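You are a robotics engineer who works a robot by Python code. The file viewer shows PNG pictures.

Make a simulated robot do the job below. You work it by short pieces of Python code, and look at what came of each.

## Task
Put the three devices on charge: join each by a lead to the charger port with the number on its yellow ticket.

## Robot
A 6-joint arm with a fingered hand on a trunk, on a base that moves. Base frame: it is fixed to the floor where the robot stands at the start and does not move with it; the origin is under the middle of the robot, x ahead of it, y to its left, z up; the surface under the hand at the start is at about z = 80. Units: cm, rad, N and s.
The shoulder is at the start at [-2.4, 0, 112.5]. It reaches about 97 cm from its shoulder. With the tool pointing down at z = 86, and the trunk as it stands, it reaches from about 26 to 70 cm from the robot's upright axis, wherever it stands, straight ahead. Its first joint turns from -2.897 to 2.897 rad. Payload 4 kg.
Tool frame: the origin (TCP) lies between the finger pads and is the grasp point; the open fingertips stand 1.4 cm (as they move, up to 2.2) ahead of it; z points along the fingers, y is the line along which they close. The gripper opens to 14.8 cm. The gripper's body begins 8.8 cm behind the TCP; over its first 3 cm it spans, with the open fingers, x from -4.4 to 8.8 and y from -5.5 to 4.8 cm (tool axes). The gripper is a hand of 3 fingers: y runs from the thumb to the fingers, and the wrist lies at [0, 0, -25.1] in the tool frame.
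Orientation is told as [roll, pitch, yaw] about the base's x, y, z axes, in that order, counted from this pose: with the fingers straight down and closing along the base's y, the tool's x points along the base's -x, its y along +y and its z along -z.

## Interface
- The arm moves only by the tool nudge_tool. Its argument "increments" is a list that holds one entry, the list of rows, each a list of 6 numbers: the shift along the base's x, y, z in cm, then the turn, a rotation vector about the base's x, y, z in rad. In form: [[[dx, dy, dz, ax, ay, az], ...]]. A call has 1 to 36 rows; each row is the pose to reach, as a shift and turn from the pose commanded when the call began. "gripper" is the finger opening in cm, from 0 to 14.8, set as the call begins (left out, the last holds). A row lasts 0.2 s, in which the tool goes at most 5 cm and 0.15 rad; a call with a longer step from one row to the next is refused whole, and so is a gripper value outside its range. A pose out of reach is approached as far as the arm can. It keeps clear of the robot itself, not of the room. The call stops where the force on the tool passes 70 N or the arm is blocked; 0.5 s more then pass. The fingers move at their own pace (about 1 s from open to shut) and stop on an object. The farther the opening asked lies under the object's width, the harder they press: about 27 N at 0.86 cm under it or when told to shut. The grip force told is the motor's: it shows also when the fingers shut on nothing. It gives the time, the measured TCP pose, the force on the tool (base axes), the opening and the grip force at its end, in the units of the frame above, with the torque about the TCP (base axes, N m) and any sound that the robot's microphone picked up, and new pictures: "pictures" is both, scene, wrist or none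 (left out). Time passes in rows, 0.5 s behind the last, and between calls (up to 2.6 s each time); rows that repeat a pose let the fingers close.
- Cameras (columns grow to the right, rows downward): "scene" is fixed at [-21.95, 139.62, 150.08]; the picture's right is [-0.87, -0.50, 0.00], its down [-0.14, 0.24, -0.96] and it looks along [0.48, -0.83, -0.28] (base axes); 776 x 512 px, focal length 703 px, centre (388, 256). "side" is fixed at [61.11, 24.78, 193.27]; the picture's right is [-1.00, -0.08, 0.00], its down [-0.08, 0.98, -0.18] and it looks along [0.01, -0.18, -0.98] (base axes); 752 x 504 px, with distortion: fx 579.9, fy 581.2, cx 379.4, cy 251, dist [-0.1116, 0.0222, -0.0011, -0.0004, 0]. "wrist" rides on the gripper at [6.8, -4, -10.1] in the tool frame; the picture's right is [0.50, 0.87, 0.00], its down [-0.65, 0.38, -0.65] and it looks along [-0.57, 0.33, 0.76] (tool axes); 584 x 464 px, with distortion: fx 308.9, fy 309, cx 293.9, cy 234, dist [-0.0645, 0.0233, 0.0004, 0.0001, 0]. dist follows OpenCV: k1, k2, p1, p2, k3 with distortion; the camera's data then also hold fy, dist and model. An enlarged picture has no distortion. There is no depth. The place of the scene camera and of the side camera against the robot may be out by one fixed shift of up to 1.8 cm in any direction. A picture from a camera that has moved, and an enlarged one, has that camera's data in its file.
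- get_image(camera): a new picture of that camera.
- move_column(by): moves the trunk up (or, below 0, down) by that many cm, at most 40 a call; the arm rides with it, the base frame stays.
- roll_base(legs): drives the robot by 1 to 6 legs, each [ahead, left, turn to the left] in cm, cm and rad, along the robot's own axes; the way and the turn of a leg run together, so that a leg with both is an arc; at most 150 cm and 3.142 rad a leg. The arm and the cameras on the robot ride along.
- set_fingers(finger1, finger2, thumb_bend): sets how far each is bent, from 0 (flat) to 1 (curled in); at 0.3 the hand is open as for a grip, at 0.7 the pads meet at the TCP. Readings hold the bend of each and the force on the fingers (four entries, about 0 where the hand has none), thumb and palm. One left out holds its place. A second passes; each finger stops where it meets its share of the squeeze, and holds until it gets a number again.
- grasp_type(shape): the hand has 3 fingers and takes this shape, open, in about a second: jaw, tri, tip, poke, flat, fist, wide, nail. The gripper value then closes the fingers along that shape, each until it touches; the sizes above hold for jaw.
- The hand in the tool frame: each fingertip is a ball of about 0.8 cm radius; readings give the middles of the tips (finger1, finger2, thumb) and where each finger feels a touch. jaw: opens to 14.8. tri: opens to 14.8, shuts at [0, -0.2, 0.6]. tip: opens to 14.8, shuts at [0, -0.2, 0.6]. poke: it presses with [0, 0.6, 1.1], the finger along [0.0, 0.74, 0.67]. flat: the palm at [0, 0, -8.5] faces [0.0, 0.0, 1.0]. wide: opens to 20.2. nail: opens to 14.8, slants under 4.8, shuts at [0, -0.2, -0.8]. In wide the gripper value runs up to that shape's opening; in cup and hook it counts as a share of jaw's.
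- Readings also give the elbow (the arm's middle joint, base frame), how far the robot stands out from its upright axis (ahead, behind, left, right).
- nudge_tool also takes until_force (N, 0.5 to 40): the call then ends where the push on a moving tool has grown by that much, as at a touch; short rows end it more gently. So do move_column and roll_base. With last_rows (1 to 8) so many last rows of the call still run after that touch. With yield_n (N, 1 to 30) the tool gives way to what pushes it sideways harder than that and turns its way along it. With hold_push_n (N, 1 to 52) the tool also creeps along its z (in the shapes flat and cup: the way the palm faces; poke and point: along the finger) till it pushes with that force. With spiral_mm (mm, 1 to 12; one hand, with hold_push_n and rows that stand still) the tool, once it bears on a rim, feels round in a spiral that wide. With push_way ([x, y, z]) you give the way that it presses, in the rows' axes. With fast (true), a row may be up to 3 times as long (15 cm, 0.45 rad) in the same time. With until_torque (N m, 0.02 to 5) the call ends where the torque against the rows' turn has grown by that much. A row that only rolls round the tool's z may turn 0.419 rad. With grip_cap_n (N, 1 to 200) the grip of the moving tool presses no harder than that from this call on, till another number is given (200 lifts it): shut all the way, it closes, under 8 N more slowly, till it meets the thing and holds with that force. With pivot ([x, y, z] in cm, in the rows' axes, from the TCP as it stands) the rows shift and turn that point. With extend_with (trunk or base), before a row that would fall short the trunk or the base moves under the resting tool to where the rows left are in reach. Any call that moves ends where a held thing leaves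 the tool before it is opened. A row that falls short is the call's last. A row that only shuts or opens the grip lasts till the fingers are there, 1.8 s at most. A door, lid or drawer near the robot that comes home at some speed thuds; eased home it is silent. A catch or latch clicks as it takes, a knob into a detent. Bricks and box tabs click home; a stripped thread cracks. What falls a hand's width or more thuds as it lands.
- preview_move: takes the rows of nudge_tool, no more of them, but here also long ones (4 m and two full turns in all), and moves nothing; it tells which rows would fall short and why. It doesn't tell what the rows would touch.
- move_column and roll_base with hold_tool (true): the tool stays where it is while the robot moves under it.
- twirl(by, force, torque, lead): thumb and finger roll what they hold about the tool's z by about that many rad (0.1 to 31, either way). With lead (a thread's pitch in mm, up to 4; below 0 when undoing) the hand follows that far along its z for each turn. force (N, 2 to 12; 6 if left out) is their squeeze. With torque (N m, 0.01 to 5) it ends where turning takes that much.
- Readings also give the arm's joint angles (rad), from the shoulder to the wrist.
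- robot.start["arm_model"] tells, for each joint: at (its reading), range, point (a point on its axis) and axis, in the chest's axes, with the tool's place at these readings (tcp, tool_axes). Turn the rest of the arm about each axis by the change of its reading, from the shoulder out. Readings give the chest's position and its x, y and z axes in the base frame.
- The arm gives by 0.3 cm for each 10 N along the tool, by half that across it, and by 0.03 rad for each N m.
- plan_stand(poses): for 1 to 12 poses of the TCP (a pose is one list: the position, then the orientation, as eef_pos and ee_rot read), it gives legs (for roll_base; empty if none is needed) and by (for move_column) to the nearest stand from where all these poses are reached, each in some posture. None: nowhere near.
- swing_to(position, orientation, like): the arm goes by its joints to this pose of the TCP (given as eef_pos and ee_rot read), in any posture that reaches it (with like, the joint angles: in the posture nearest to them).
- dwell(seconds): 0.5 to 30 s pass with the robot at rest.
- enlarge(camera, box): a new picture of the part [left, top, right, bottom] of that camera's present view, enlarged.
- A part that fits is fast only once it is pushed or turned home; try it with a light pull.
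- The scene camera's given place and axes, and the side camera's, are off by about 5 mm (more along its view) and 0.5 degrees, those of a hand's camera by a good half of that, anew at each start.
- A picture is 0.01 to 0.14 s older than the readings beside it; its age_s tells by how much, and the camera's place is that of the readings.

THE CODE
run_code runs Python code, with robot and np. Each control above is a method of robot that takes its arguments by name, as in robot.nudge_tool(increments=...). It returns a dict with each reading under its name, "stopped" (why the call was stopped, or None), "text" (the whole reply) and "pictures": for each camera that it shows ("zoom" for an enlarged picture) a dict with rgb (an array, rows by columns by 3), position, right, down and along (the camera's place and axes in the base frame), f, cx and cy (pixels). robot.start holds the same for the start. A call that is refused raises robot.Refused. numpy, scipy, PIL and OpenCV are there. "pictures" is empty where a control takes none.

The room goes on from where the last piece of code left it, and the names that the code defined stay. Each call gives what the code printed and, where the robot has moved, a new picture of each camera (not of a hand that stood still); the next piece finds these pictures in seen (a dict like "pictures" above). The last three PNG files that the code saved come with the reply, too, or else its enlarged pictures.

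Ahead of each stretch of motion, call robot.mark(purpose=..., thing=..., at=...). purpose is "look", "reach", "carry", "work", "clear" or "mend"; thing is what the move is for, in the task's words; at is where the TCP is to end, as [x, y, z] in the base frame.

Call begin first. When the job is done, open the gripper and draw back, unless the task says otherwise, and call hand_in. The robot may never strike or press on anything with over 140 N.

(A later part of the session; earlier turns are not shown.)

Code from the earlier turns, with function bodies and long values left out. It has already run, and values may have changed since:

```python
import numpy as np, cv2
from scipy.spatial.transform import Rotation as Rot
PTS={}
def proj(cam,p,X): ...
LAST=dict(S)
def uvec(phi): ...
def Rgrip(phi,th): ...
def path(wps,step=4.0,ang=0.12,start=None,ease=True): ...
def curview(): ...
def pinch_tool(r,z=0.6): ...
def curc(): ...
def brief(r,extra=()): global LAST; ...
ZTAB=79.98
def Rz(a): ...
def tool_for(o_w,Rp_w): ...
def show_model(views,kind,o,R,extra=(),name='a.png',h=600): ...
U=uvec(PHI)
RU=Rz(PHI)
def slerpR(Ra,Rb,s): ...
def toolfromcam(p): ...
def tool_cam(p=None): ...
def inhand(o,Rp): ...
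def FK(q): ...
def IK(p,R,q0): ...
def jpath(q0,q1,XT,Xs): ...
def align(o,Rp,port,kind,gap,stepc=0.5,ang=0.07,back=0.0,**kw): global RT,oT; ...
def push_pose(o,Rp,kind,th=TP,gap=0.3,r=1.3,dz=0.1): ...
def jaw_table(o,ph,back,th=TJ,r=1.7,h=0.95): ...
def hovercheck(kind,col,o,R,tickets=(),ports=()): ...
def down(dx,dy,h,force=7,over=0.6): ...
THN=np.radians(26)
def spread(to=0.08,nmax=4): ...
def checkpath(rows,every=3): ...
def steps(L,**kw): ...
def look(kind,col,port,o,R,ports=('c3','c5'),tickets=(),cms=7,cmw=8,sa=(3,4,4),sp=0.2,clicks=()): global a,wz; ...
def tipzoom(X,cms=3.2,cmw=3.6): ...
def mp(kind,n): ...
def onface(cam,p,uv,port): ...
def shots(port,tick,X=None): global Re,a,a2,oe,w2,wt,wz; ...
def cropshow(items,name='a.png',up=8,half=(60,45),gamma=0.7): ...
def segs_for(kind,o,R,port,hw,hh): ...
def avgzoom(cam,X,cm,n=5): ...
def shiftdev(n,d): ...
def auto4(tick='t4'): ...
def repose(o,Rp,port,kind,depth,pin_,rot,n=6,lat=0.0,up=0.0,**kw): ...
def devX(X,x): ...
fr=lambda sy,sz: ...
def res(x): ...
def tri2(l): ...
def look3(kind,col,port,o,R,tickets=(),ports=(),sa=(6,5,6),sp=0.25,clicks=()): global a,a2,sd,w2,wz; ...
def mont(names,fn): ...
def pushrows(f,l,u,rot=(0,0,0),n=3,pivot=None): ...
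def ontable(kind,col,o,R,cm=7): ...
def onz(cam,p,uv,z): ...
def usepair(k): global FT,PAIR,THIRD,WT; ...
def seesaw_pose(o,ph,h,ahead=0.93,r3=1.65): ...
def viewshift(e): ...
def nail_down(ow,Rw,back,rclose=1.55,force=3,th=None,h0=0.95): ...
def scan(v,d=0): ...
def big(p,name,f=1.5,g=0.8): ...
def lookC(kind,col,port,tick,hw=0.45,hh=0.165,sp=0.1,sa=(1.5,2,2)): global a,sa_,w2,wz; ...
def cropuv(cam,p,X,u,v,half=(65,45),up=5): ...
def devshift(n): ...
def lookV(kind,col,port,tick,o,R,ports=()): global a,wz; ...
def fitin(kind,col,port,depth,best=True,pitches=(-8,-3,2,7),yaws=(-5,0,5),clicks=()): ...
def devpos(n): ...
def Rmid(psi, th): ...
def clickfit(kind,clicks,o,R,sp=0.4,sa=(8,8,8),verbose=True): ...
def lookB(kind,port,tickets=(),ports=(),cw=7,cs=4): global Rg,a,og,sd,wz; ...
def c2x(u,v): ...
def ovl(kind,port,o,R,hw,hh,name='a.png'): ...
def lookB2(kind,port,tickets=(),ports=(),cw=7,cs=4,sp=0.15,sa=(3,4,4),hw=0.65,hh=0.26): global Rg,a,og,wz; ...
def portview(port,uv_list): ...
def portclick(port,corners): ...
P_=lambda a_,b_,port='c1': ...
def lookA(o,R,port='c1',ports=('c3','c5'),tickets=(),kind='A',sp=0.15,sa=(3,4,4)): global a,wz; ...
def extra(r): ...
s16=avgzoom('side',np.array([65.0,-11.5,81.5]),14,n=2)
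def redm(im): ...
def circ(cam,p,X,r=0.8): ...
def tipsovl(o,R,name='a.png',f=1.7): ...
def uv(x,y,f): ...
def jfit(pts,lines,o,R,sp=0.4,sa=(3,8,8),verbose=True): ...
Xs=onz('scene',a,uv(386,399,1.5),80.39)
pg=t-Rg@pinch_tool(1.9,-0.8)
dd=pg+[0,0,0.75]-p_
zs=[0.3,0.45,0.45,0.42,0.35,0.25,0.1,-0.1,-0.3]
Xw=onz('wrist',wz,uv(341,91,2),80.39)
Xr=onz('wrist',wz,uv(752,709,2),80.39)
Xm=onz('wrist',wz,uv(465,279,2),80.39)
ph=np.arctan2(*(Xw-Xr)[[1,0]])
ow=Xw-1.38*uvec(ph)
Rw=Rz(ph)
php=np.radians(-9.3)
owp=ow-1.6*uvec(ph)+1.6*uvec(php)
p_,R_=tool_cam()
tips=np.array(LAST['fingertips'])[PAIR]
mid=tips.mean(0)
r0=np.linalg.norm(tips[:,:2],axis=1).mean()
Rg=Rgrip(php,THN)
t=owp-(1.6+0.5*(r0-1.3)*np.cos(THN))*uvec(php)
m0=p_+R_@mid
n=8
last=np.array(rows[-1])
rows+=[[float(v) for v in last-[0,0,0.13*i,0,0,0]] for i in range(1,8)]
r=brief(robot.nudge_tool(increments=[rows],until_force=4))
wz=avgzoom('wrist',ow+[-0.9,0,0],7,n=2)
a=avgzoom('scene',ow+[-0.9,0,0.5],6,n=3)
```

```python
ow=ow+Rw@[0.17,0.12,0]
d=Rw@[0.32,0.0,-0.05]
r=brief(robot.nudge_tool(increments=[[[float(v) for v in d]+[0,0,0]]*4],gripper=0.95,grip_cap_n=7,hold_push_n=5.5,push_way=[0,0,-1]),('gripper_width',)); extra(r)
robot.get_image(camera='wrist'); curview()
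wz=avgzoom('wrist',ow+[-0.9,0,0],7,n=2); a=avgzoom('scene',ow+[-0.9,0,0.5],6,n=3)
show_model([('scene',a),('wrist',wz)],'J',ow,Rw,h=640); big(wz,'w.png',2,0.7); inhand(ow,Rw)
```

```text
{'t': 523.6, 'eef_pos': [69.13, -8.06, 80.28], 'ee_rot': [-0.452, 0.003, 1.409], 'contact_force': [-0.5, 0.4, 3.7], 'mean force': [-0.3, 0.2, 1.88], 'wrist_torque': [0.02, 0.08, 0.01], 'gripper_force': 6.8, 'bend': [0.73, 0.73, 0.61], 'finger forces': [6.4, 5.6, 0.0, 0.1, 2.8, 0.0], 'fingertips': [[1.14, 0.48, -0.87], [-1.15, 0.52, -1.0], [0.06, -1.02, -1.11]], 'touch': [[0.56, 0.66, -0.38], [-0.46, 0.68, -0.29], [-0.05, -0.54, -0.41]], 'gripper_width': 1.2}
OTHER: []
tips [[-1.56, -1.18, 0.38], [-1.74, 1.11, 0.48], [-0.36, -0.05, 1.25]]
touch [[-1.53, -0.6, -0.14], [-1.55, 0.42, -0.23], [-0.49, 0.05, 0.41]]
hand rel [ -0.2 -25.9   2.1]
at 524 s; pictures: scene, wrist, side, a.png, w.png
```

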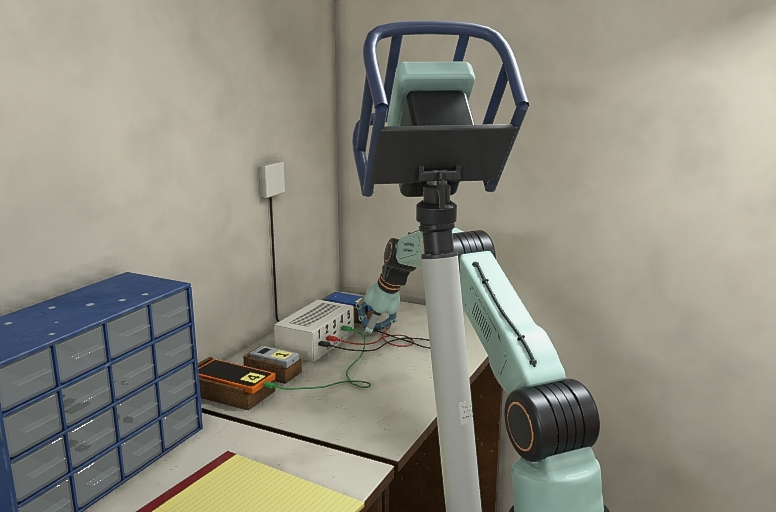

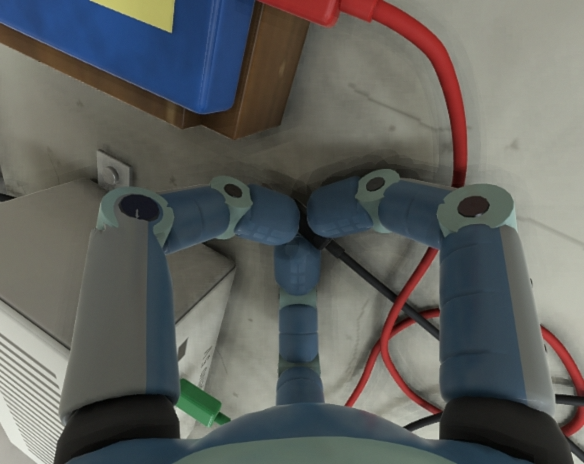

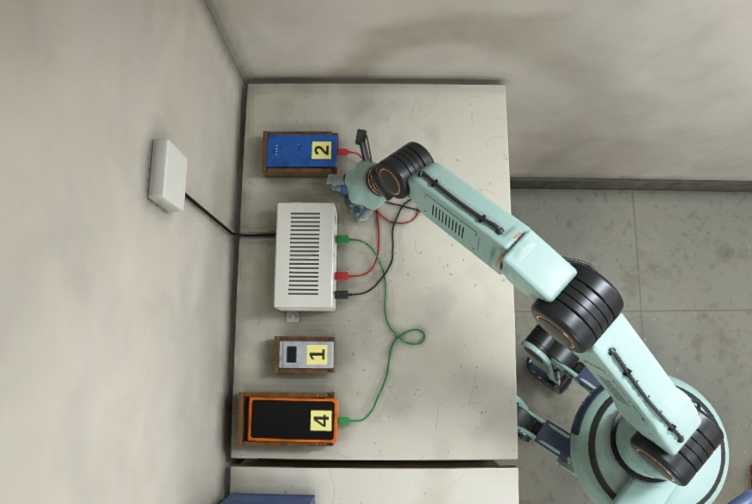

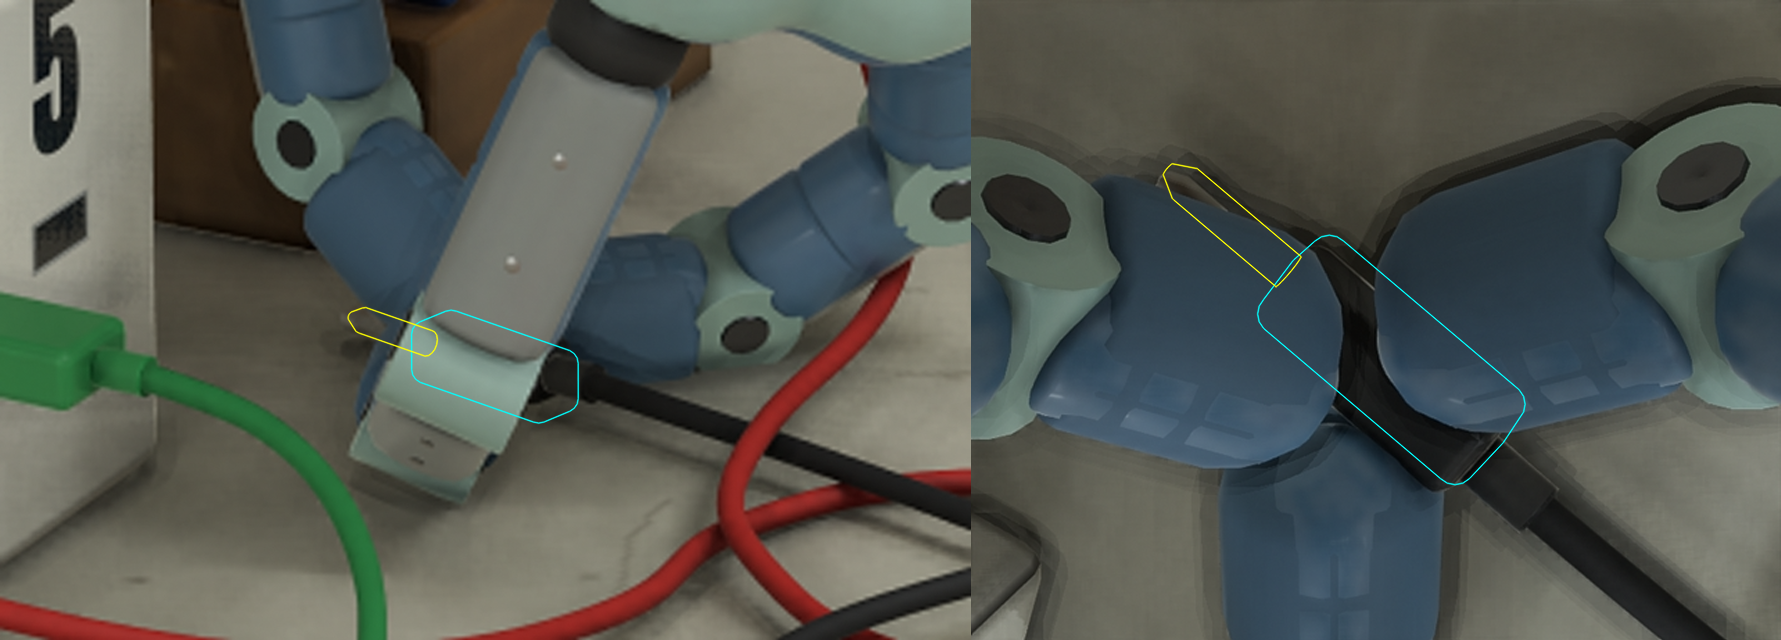

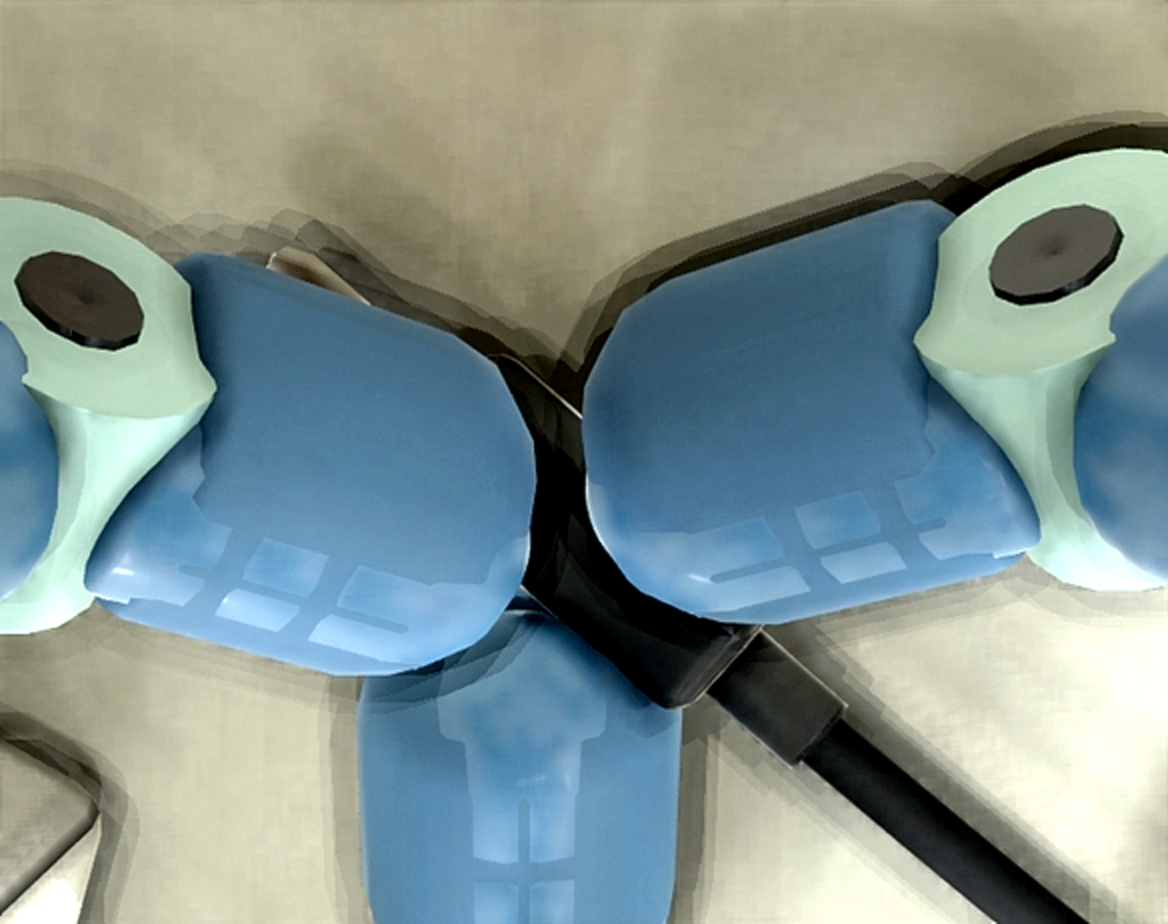

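```python
r=brief(robot.set_fingers(thumb_bend=0.15),('shape',)); extra(r)
r=brief(robot.nudge_tool(increments=[[[0,0,-0.08,0,0,0]]],grip_cap_n=200),('shape',)); extra(r)
robot.get_image(camera='wrist'); curview()
wz=avgzoom('wrist',ow+[-0.9,0,0],7,n=2); a=avgzoom('scene',ow+[-0.9,0,0.5],6,n=3)
show_model([('scene',a),('wrist',wz)],'J',ow,Rw,h=640); big(wz,'w.png',2,0.7); inhand(ow,Rw)
```

```text
{'t': 524.8, 'eef_pos': [69.11, -8.06, 80.24], 'ee_rot': [-0.452, 0.003, 1.409], 'contact_force': [-1.6, 0.3, 3.4], 'mean force': [-1.23, 0.26, 3.46], 'wrist_torque': [0.02, 0.05, 0.02], 'gripper_force': 4.3, 'bend': [0.73, 0.73, 0.42], 'finger forces': [4.2, 4.1, 0.1, 0.0, 0.1, 0.0], 'fingertips': [[1.13, 0.42, -1.01], [-1.12, 0.42, -0.95], [-0.08, -3.31, -0.08]], 'touch': [[0.68, 0.49, -0.39], [-0.55, 0.45, -0.45], None], 'shape': 'fingers'}
OTHER: []
{'t': 525.4, 'eef_pos': [69.11, -8.06, 80.24], 'ee_rot': [-0.452, 0.003, 1.409], 'contact_force': [-0.4, -0.1, 3.7], 'wrist_torque': [0.04, 0.08, -0.04], 'gripper_force': 4.1, 'bend': [0.73, 0.73, 0.34], 'finger forces': [4.2, 4.3, 0.0, 0.0, 0.1, 0.0], 'fingertips': [[1.13, 0.42, -1.01], [-1.12, 0.42, -0.95], [-0.04, -7.11, 0.26]], 'touch': [[0.54, 0.45, -0.36], [-0.49, 0.5, -0.54], None], 'shape': 'fingers'}
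OTHER: []
tips [[-1.58, -1.17, 0.5], [-1.64, 1.08, 0.43], [5.7, 0.27, 2.64]]
touch [[-1.35, -0.57, -0.1], [-1.51, 0.46, 0.03]]
hand rel [ -0.2 -25.9   2.1]
at 525 s; pictures: scene, wrist, side, a.png, w.png
```

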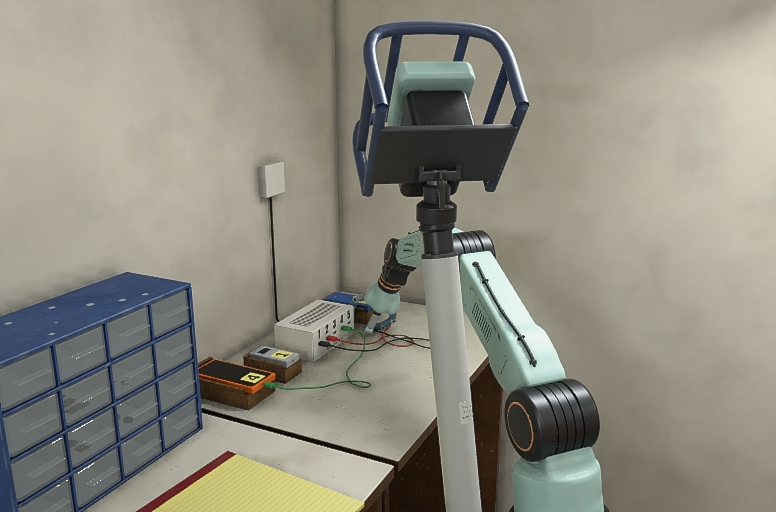

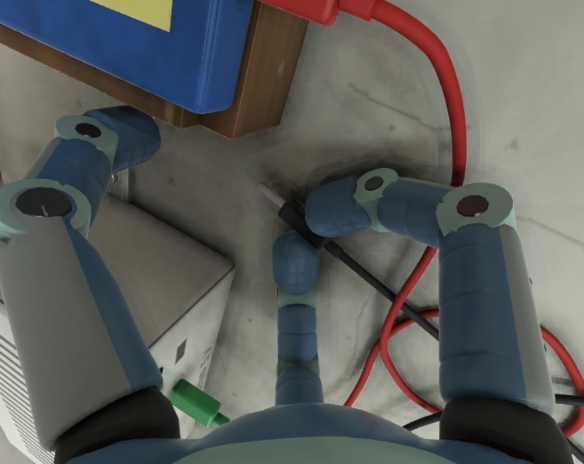

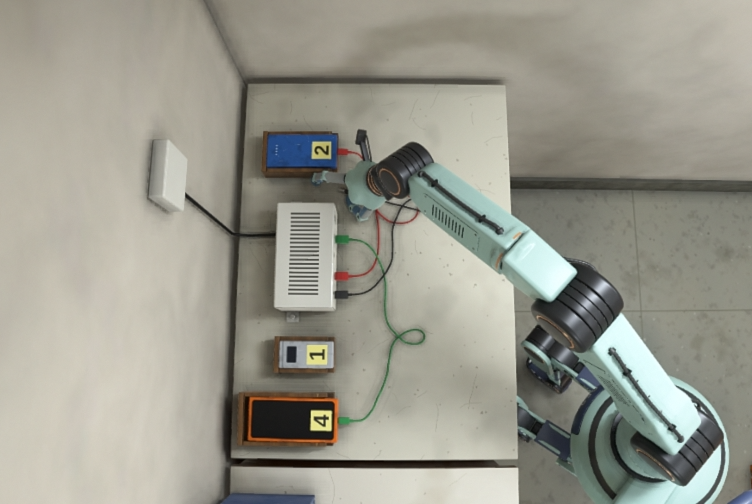

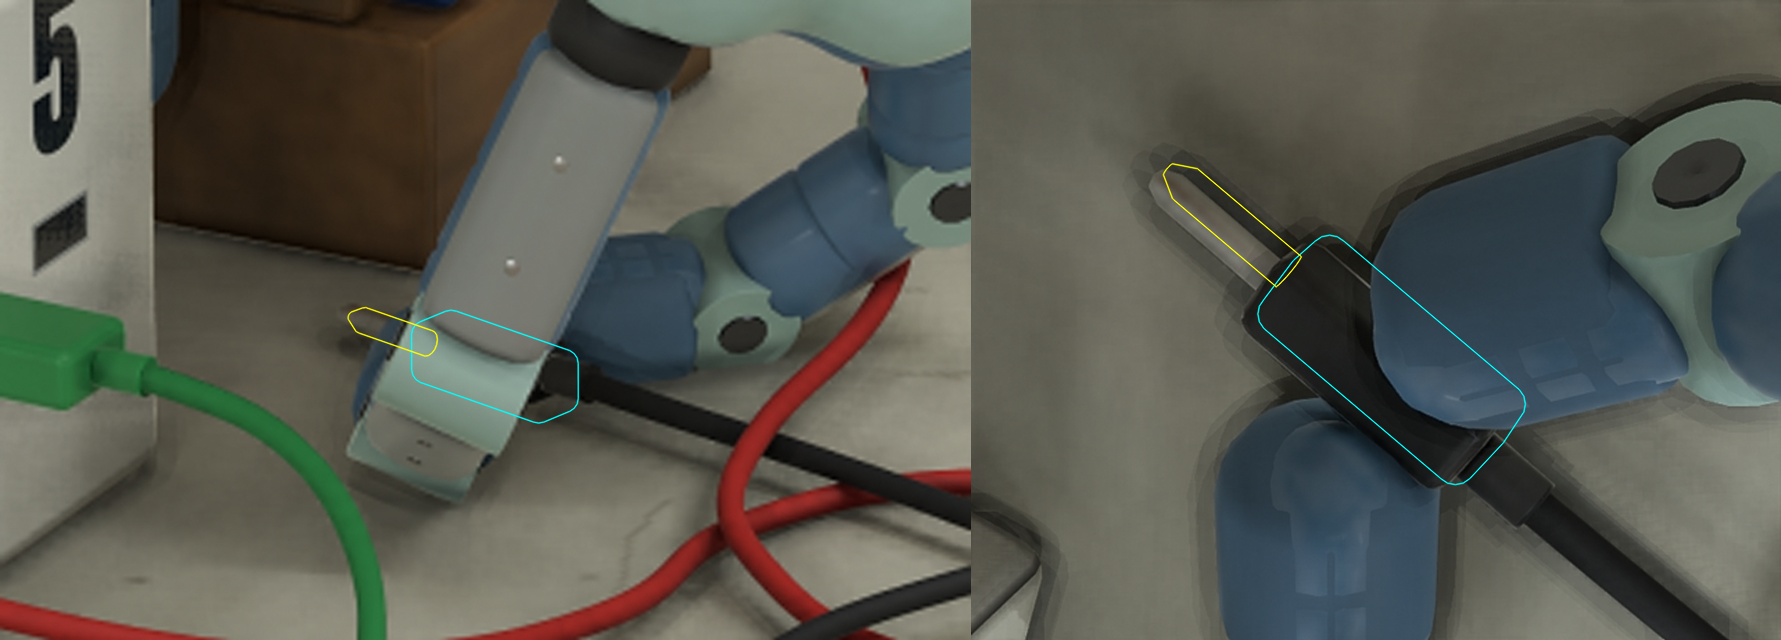

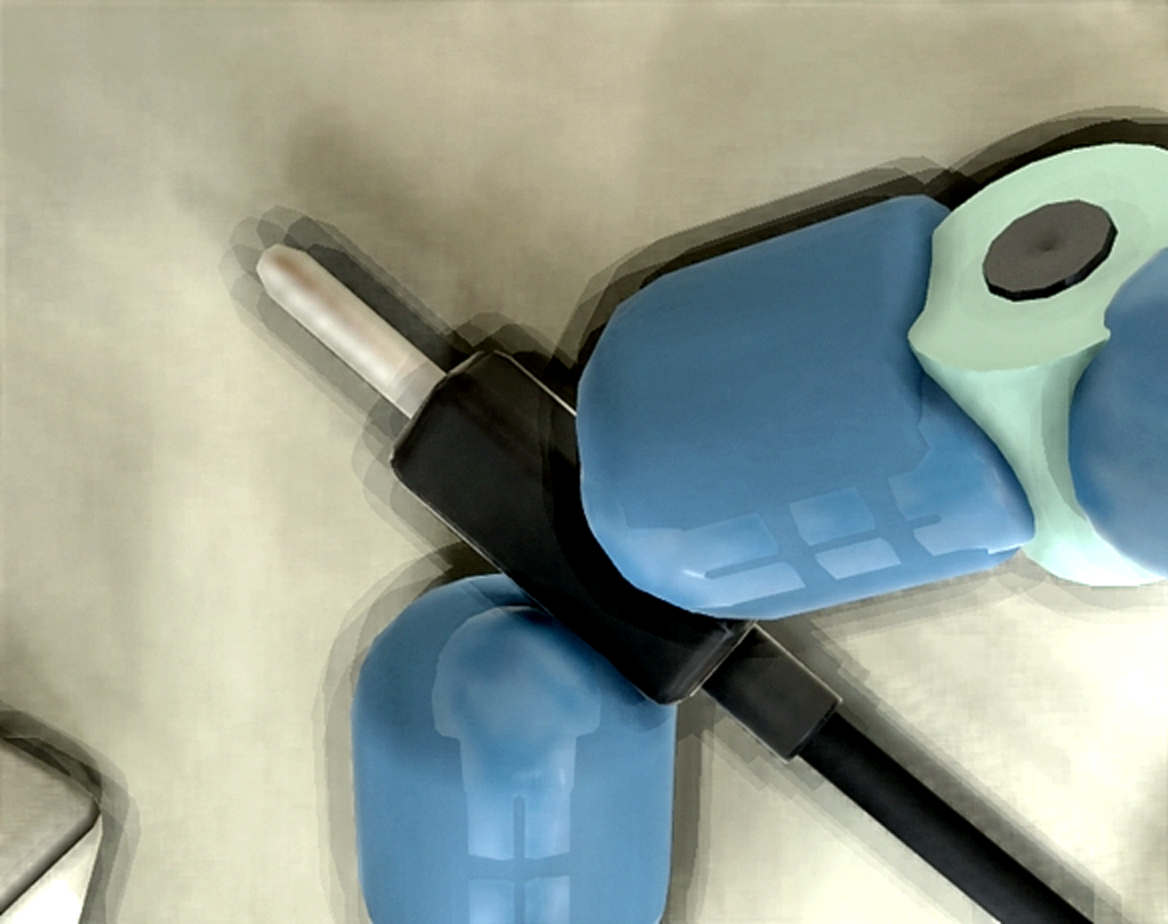

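```python
r=brief(robot.set_fingers(thumb_bend=0.18),('shape',))
r=brief(robot.nudge_tool(increments=[[[0,0,-0.1,0,0,0]]],gripper=0),('shape','gripper_width')); inhand(ow,Rw)
if min(r['finger forces'][:2])<10 and r['bend'][2]<0.5:
    r=brief(robot.nudge_tool(increments=[[[0,0,-0.04,0,0,0]]]),('shape','gripper_width'))
r=brief(robot.set_fingers(thumb_bend=0.05),('shape',)); extra(r)
robot.get_image(camera='wrist'); curview()
wz=avgzoom('wrist',ow+[-0.9,0,0],7,n=2); a=avgzoom('scene',ow+[-0.9,0,0.5],6,n=3)
show_model([('scene',a),('wrist',wz)],'J',ow,Rw,h=640); big(wz,'w.png',2,0.7); inhand(ow,Rw)
```

```text
{'t': 526.3, 'eef_pos': [69.11, -8.05, 80.24], 'ee_rot': [-0.452, 0.003, 1.409], 'contact_force': [-1.1, -0.4, 3.2], 'mean force': [-1.18, 0.35, 3.29], 'wrist_torque': [0.05, 0.09, 0.03], 'gripper_force': 3.7, 'bend': [0.73, 0.73, 0.17], 'finger forces': [4.1, 4.1, 0.0, 0.1, 0.0, 0.0], 'fingertips': [[1.13, 0.42, -1.01], [-1.12, 0.42, -0.95], [0.02, -9.56, -0.17]], 'touch': [[0.6, 0.52, -0.49], [-0.54, 0.42, -0.54], None], 'shape': 'fingers'}
{'t': 527.0, 'eef_pos': [69.13, -8.05, 80.25], 'ee_rot': [-0.453, 0.003, 1.407], 'contact_force': [0.7, -1.7, 6.5], 'wrist_torque': [0.05, 0.06, 0.0], 'gripper_force': 0.0, 'bend': [0.73, 0.73, 0.34], 'finger forces': [4.5, 4.5, 0.1, 0.0, 0.1, 0.0], 'fingertips': [[1.25, 0.42, -0.9], [-1.12, 0.42, -0.95], [-0.09, -7.3, 0.59]], 'touch': [[0.88, 0.65, -0.39], [-0.8, 0.65, -0.46], None], 'shape': 'nail', 'gripper_width': 7.37}
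tips [[-1.51, -1.28, 0.4], [-1.61, 1.08, 0.43], [6.04, 0.32, 2.43]]
touch [[-1.5, -0.92, -0.16], [-1.59, 0.76, -0.11]]
hand rel [ -0.2 -26.    2. ]
{'t': 527.8, 'eef_pos': [69.03, -8.04, 80.16], 'ee_rot': [-0.452, 0.001, 1.406], 'contact_force': [-0.1, 0.6, 2.9], 'wrist_torque': [0.05, 0.04, 0.02], 'gripper_force': 27.0, 'bend': [0.74, 0.74, 0.32], 'finger forces': [12.9, 13.1, 0.0, 0.1, 0.0, 0.0], 'fingertips': [[1.1, 0.2, -1.08], [-1.1, 0.18, -1.0], [0.0, -6.2, 0.81]], 'touch': [[0.46, 0.34, -0.29], [-0.37, 0.25, -0.29], None], 'shape': 'nail', 'gripper_width': 7.69}
{'t': 528.8, 'eef_pos': [69.3, -8.12, 79.92], 'ee_rot': [-0.453, 0.001, 1.406], 'contact_force': [0.3, -0.2, 0.4], 'mean force': [-0.06, 0.1, 0.36], 'wrist_torque': [0.01, -0.03, 0.01], 'gripper_force': 20.0, 'bend': [0.75, 0.75, 0.03], 'finger forces': [19.9, 19.9, 0.0, 0.1, 0.0, 0.0], 'fingertips': [[1.24, -0.26, -1.15], [-1.05, -0.47, -1.2], [0.02, -10.81, -1.14]], 'touch': [[0.52, -0.2, -0.53], [-0.38, -0.27, -0.5], None], 'shape': 'fingers'}
OTHER: []
tips [[-0.88, -1.13, 0.73], [-0.79, 1.16, 0.86], [8.57, 0.4, 5.34]]
touch [[-0.69, -0.4, 0.15], [-0.64, 0.5, 0.15]]
hand rel [ -0.1 -26.    1.9]
at 529 s; pictures: scene, wrist, side, a.png, w.png
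```

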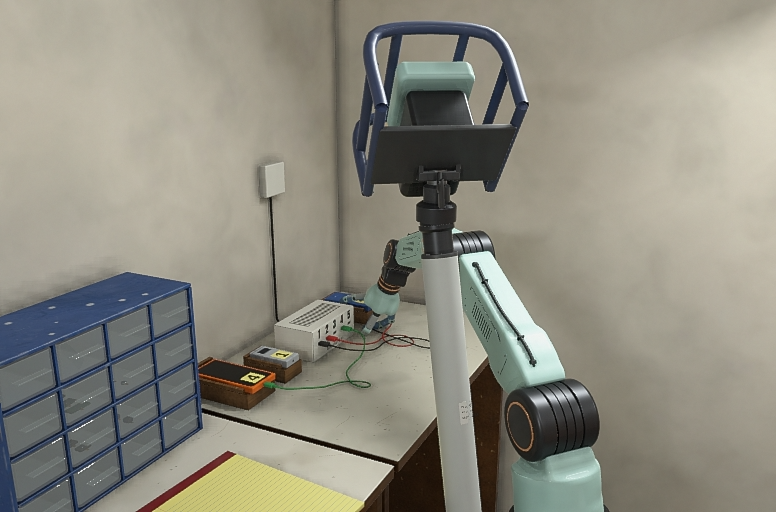

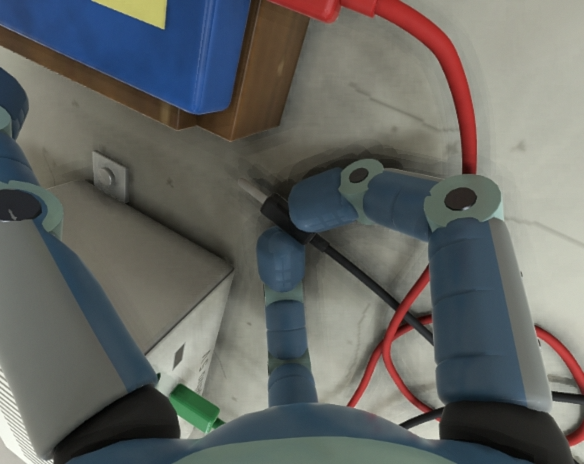

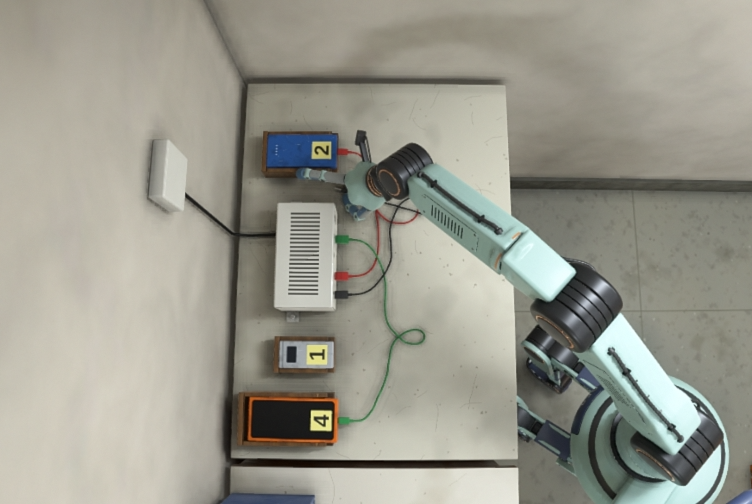

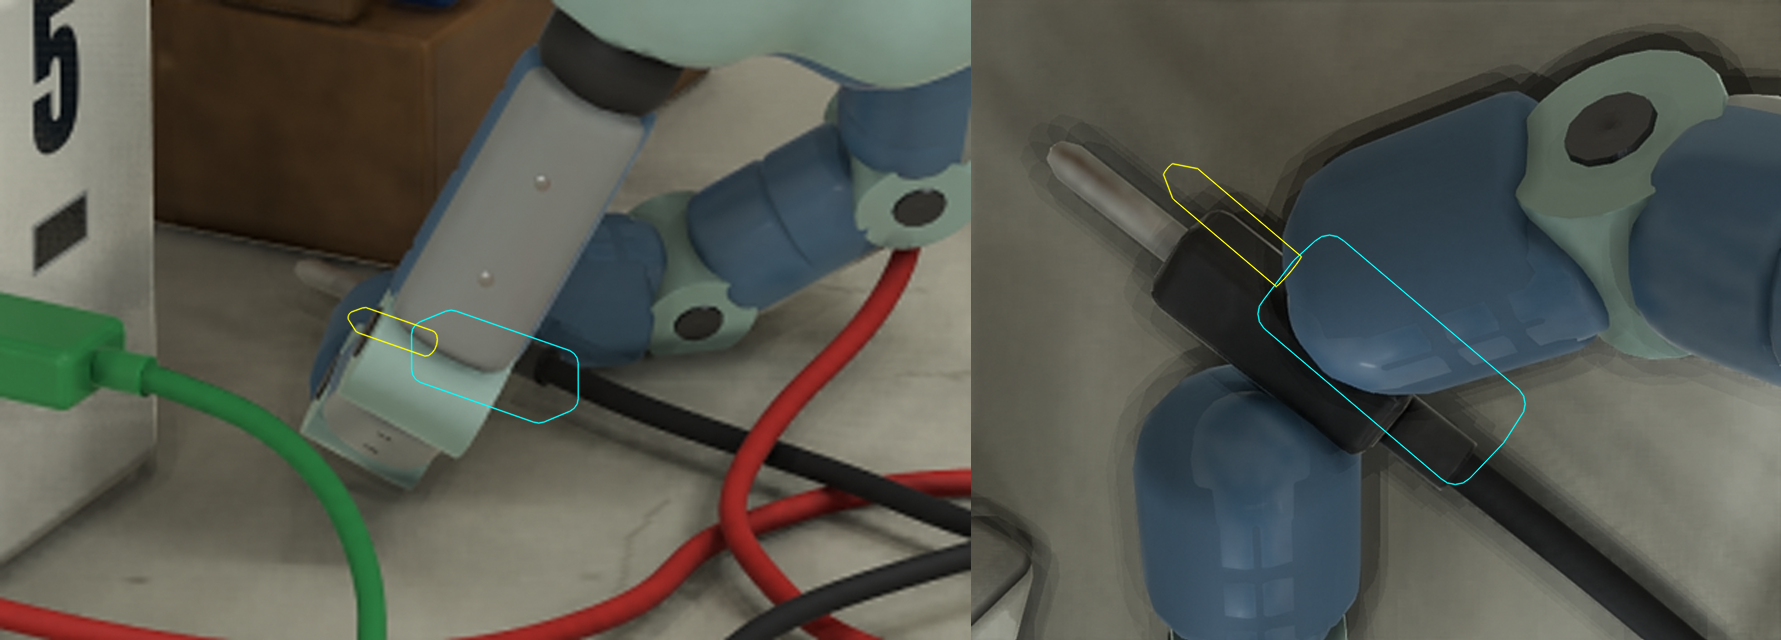

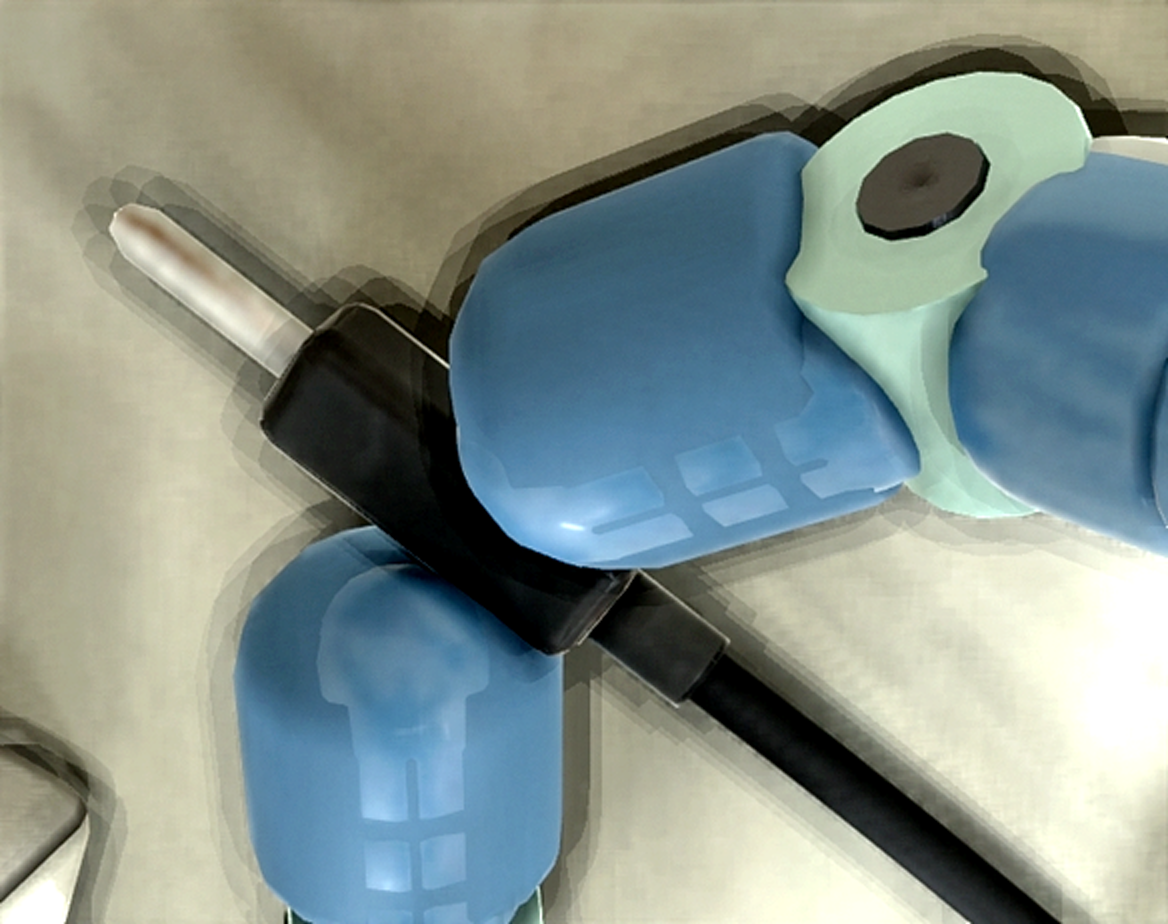

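```python
clk=[('scene',a,(1.4,0,0),uv(297,266,1.25)),('wrist',wz,(1.4,0,0),uv(120,216,2))]
oh,Rh_=jfit(clk,[('scene',a,uv(340,284,1.25)),('scene',a,uv(545,370,1.25)),('wrist',wz,uv(295,354,2)),('wrist',wz,uv(703,675,2))],ow+Rw@[0.8,0.1,0.35],Rw,sa=(1,8,8))
inhand(oh,Rh_); show_model([('scene',a),('wrist',wz)],'J',oh,Rh_,h=640); big(a,'s.png',1.7,0.6)
p_,R_=tool_cam(); oT=R_.T@(oh-p_); RT=R_.T@Rh_; print(oT)
sd_=robot.enlarge(camera='side',box=[300,120,500,440])['pictures']['zoom']; big(sd_,'b.png',1.8,0.7)
```

```text
jfit o [70.513 -8.145 80.886] rpy [ -0.   -3.4 -11.1] res [-0.01 -0.01  0.01  0.    0.   -0.    0.01 -0.  ]
tips [[-1.65, -1.36, 0.33], [-1.54, 0.94, 0.46], [8.06, 0.14, 4.37]]
touch [[-1.49, -0.63, -0.26], [-1.44, 0.27, -0.26]]
hand rel [  0.1 -22.6   1.6]
[-0.068 -1.691 -0.195]
at 529 s; pictures: a.png, s.png, b.png
```

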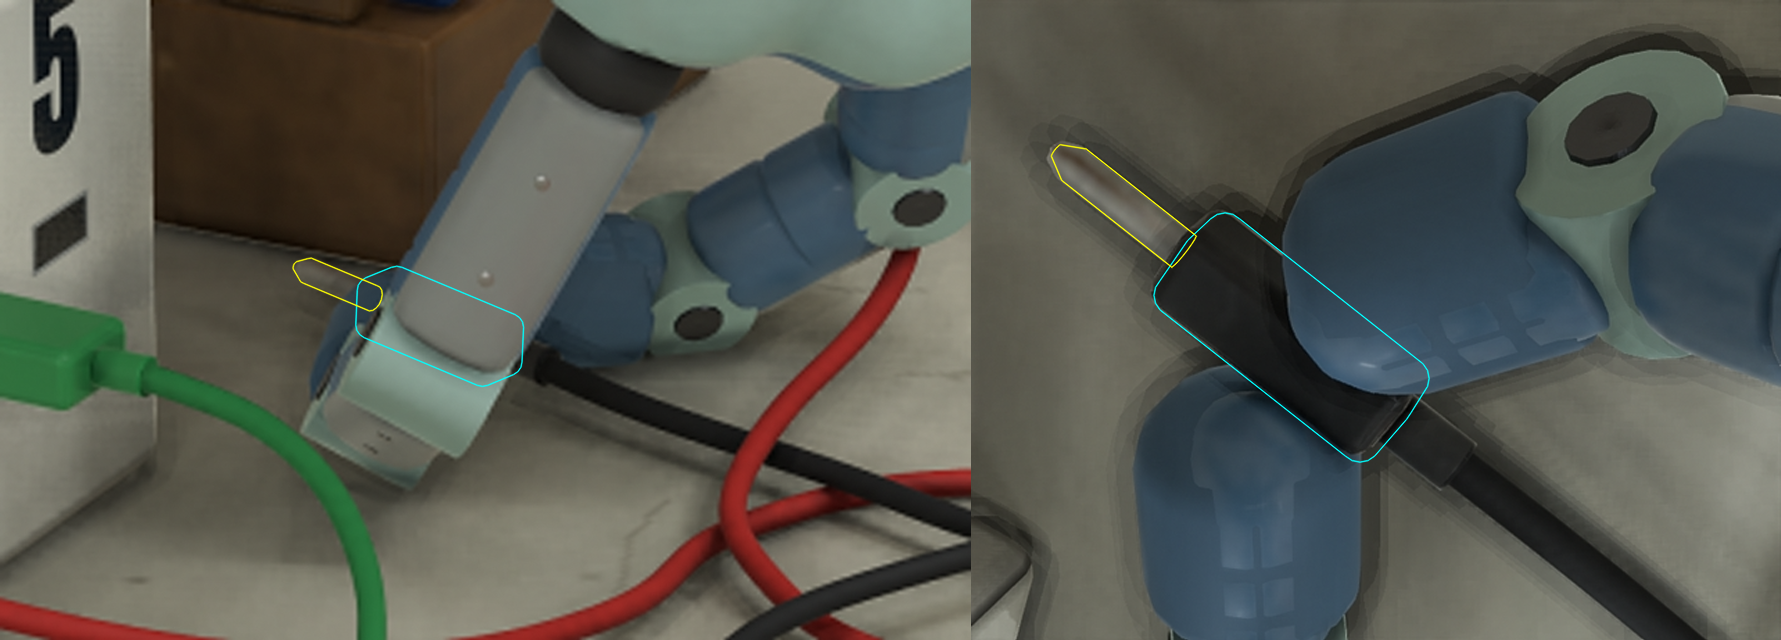

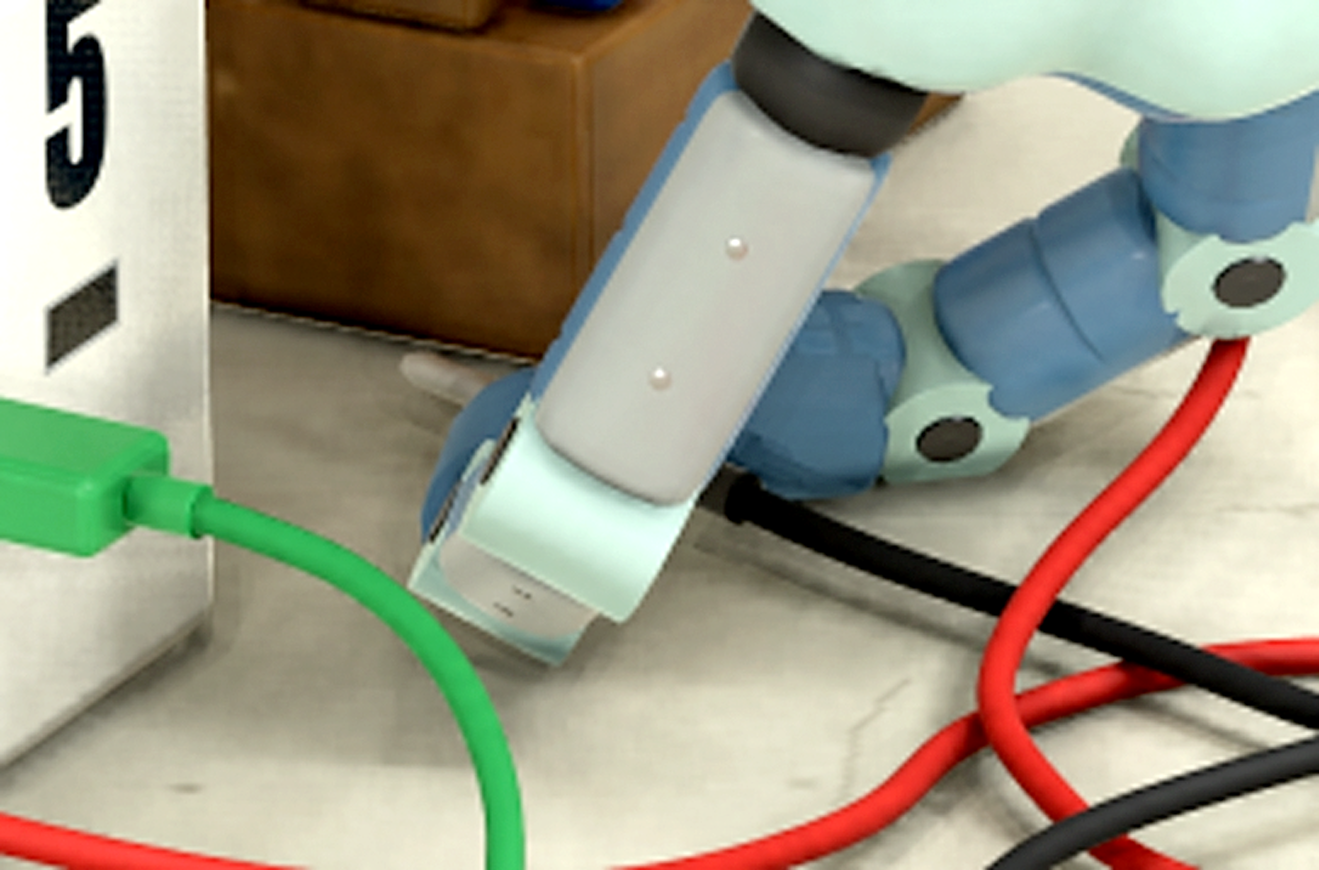

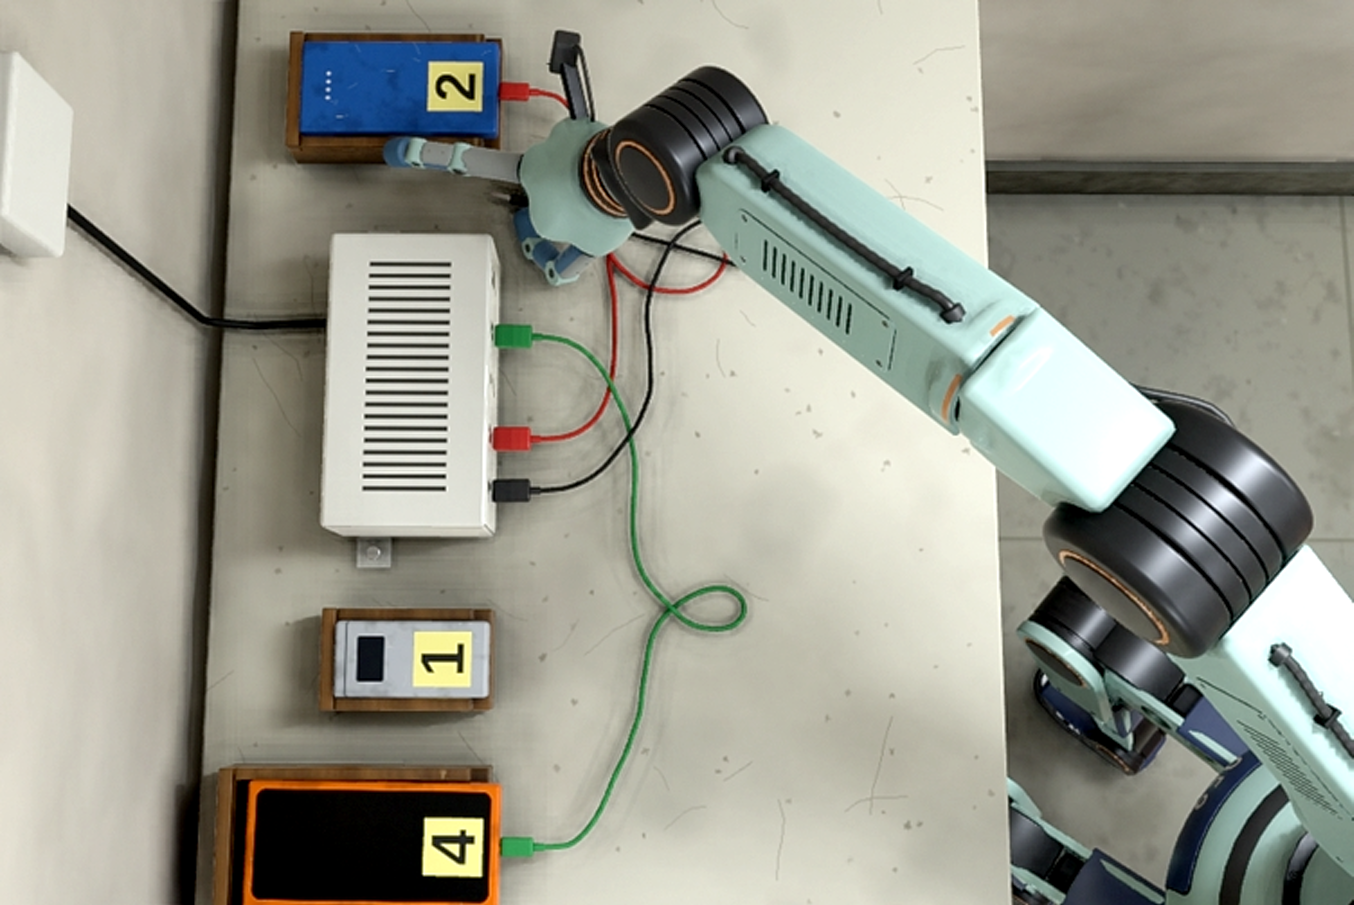

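```python
pt,Rt_=tool_for(PTS['d1']-(1.4+0.8)*U,RU)
p_,R_=curc()
def wp(X,s):
    Rs=slerpR(R_,Rt_,s); return (np.array(X)-Rs@oT,Rs)
full=[wp((69.3,-7.9,83.2),0.1),wp((66.8,-6.5,86.6),0.35),wp((64.0,0.5,88.3),0.8),wp((63.2,10,88.3),1.0),wp((63.5,20,86.8),1.0),(pt-1.5*U+[0,0,0.15],Rt_),(pt,Rt_)]
checkpath(path(full,2.0,0.11,start=(p_,R_)))
rows=path(full[:4],1.5,0.08,start=(p_,R_)); print(len(rows))
robot.mark(purpose="carry",thing="black lead's round plug",at=[float(v) for v in pt])
r=brief(robot.nudge_tool(increments=[rows]),('joint angles',)); extra(r)
sc_=robot.enlarge(camera='scene',box=[270,290,450,400])['pictures']['zoom']; big(sc_,'s.png',1.8,0.7)
```

```text
wrist [[0.33, 0.84, 2.44], [0.35, 0.9, 2.35], [0.37, 0.9, 2.25], [0.36, 0.84, 2.24], [0.32, 0.78, 2.31], [0.25, 0.69, 2.44], [0.17, 0.61, 2.6], [0.09, 0.55, 2.73]] min|q5| 0.5475088707170741 max dq 0.05668101728471164
every row is in reach
fingertips at the last pose, as now bent (base frame): [[65.1, 23.0, 84.4], [64.9, 25.2, 84.5], [74.6, 25.2, 88.4]]
19
{'t': 532.9, 'eef_pos': [61.58, 9.78, 87.33], 'ee_rot': [-0.4, 0.003, 1.672], 'contact_force': [0.5, 0.6, 0.3], 'wrist_torque': [-0.03, 0.01, -0.01], 'gripper_force': 19.9, 'bend': [0.75, 0.75, 0.03], 'finger forces': [20.1, 19.8, 0.1, 0.0, 0.1, 0.1], 'fingertips': [[1.24, -0.26, -1.15], [-1.05, -0.47, -1.2], [-0.1, -10.9, -1.2]], 'touch': [[0.51, -0.34, -0.49], [-0.46, -0.32, -0.55], None], 'joint angles': [-0.052, 0.237, 0.0, 1.614, 0.316, 0.759, 2.316]}
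OTHER: []
at 533 s; pictures: scene, wrist, side, s.png
```

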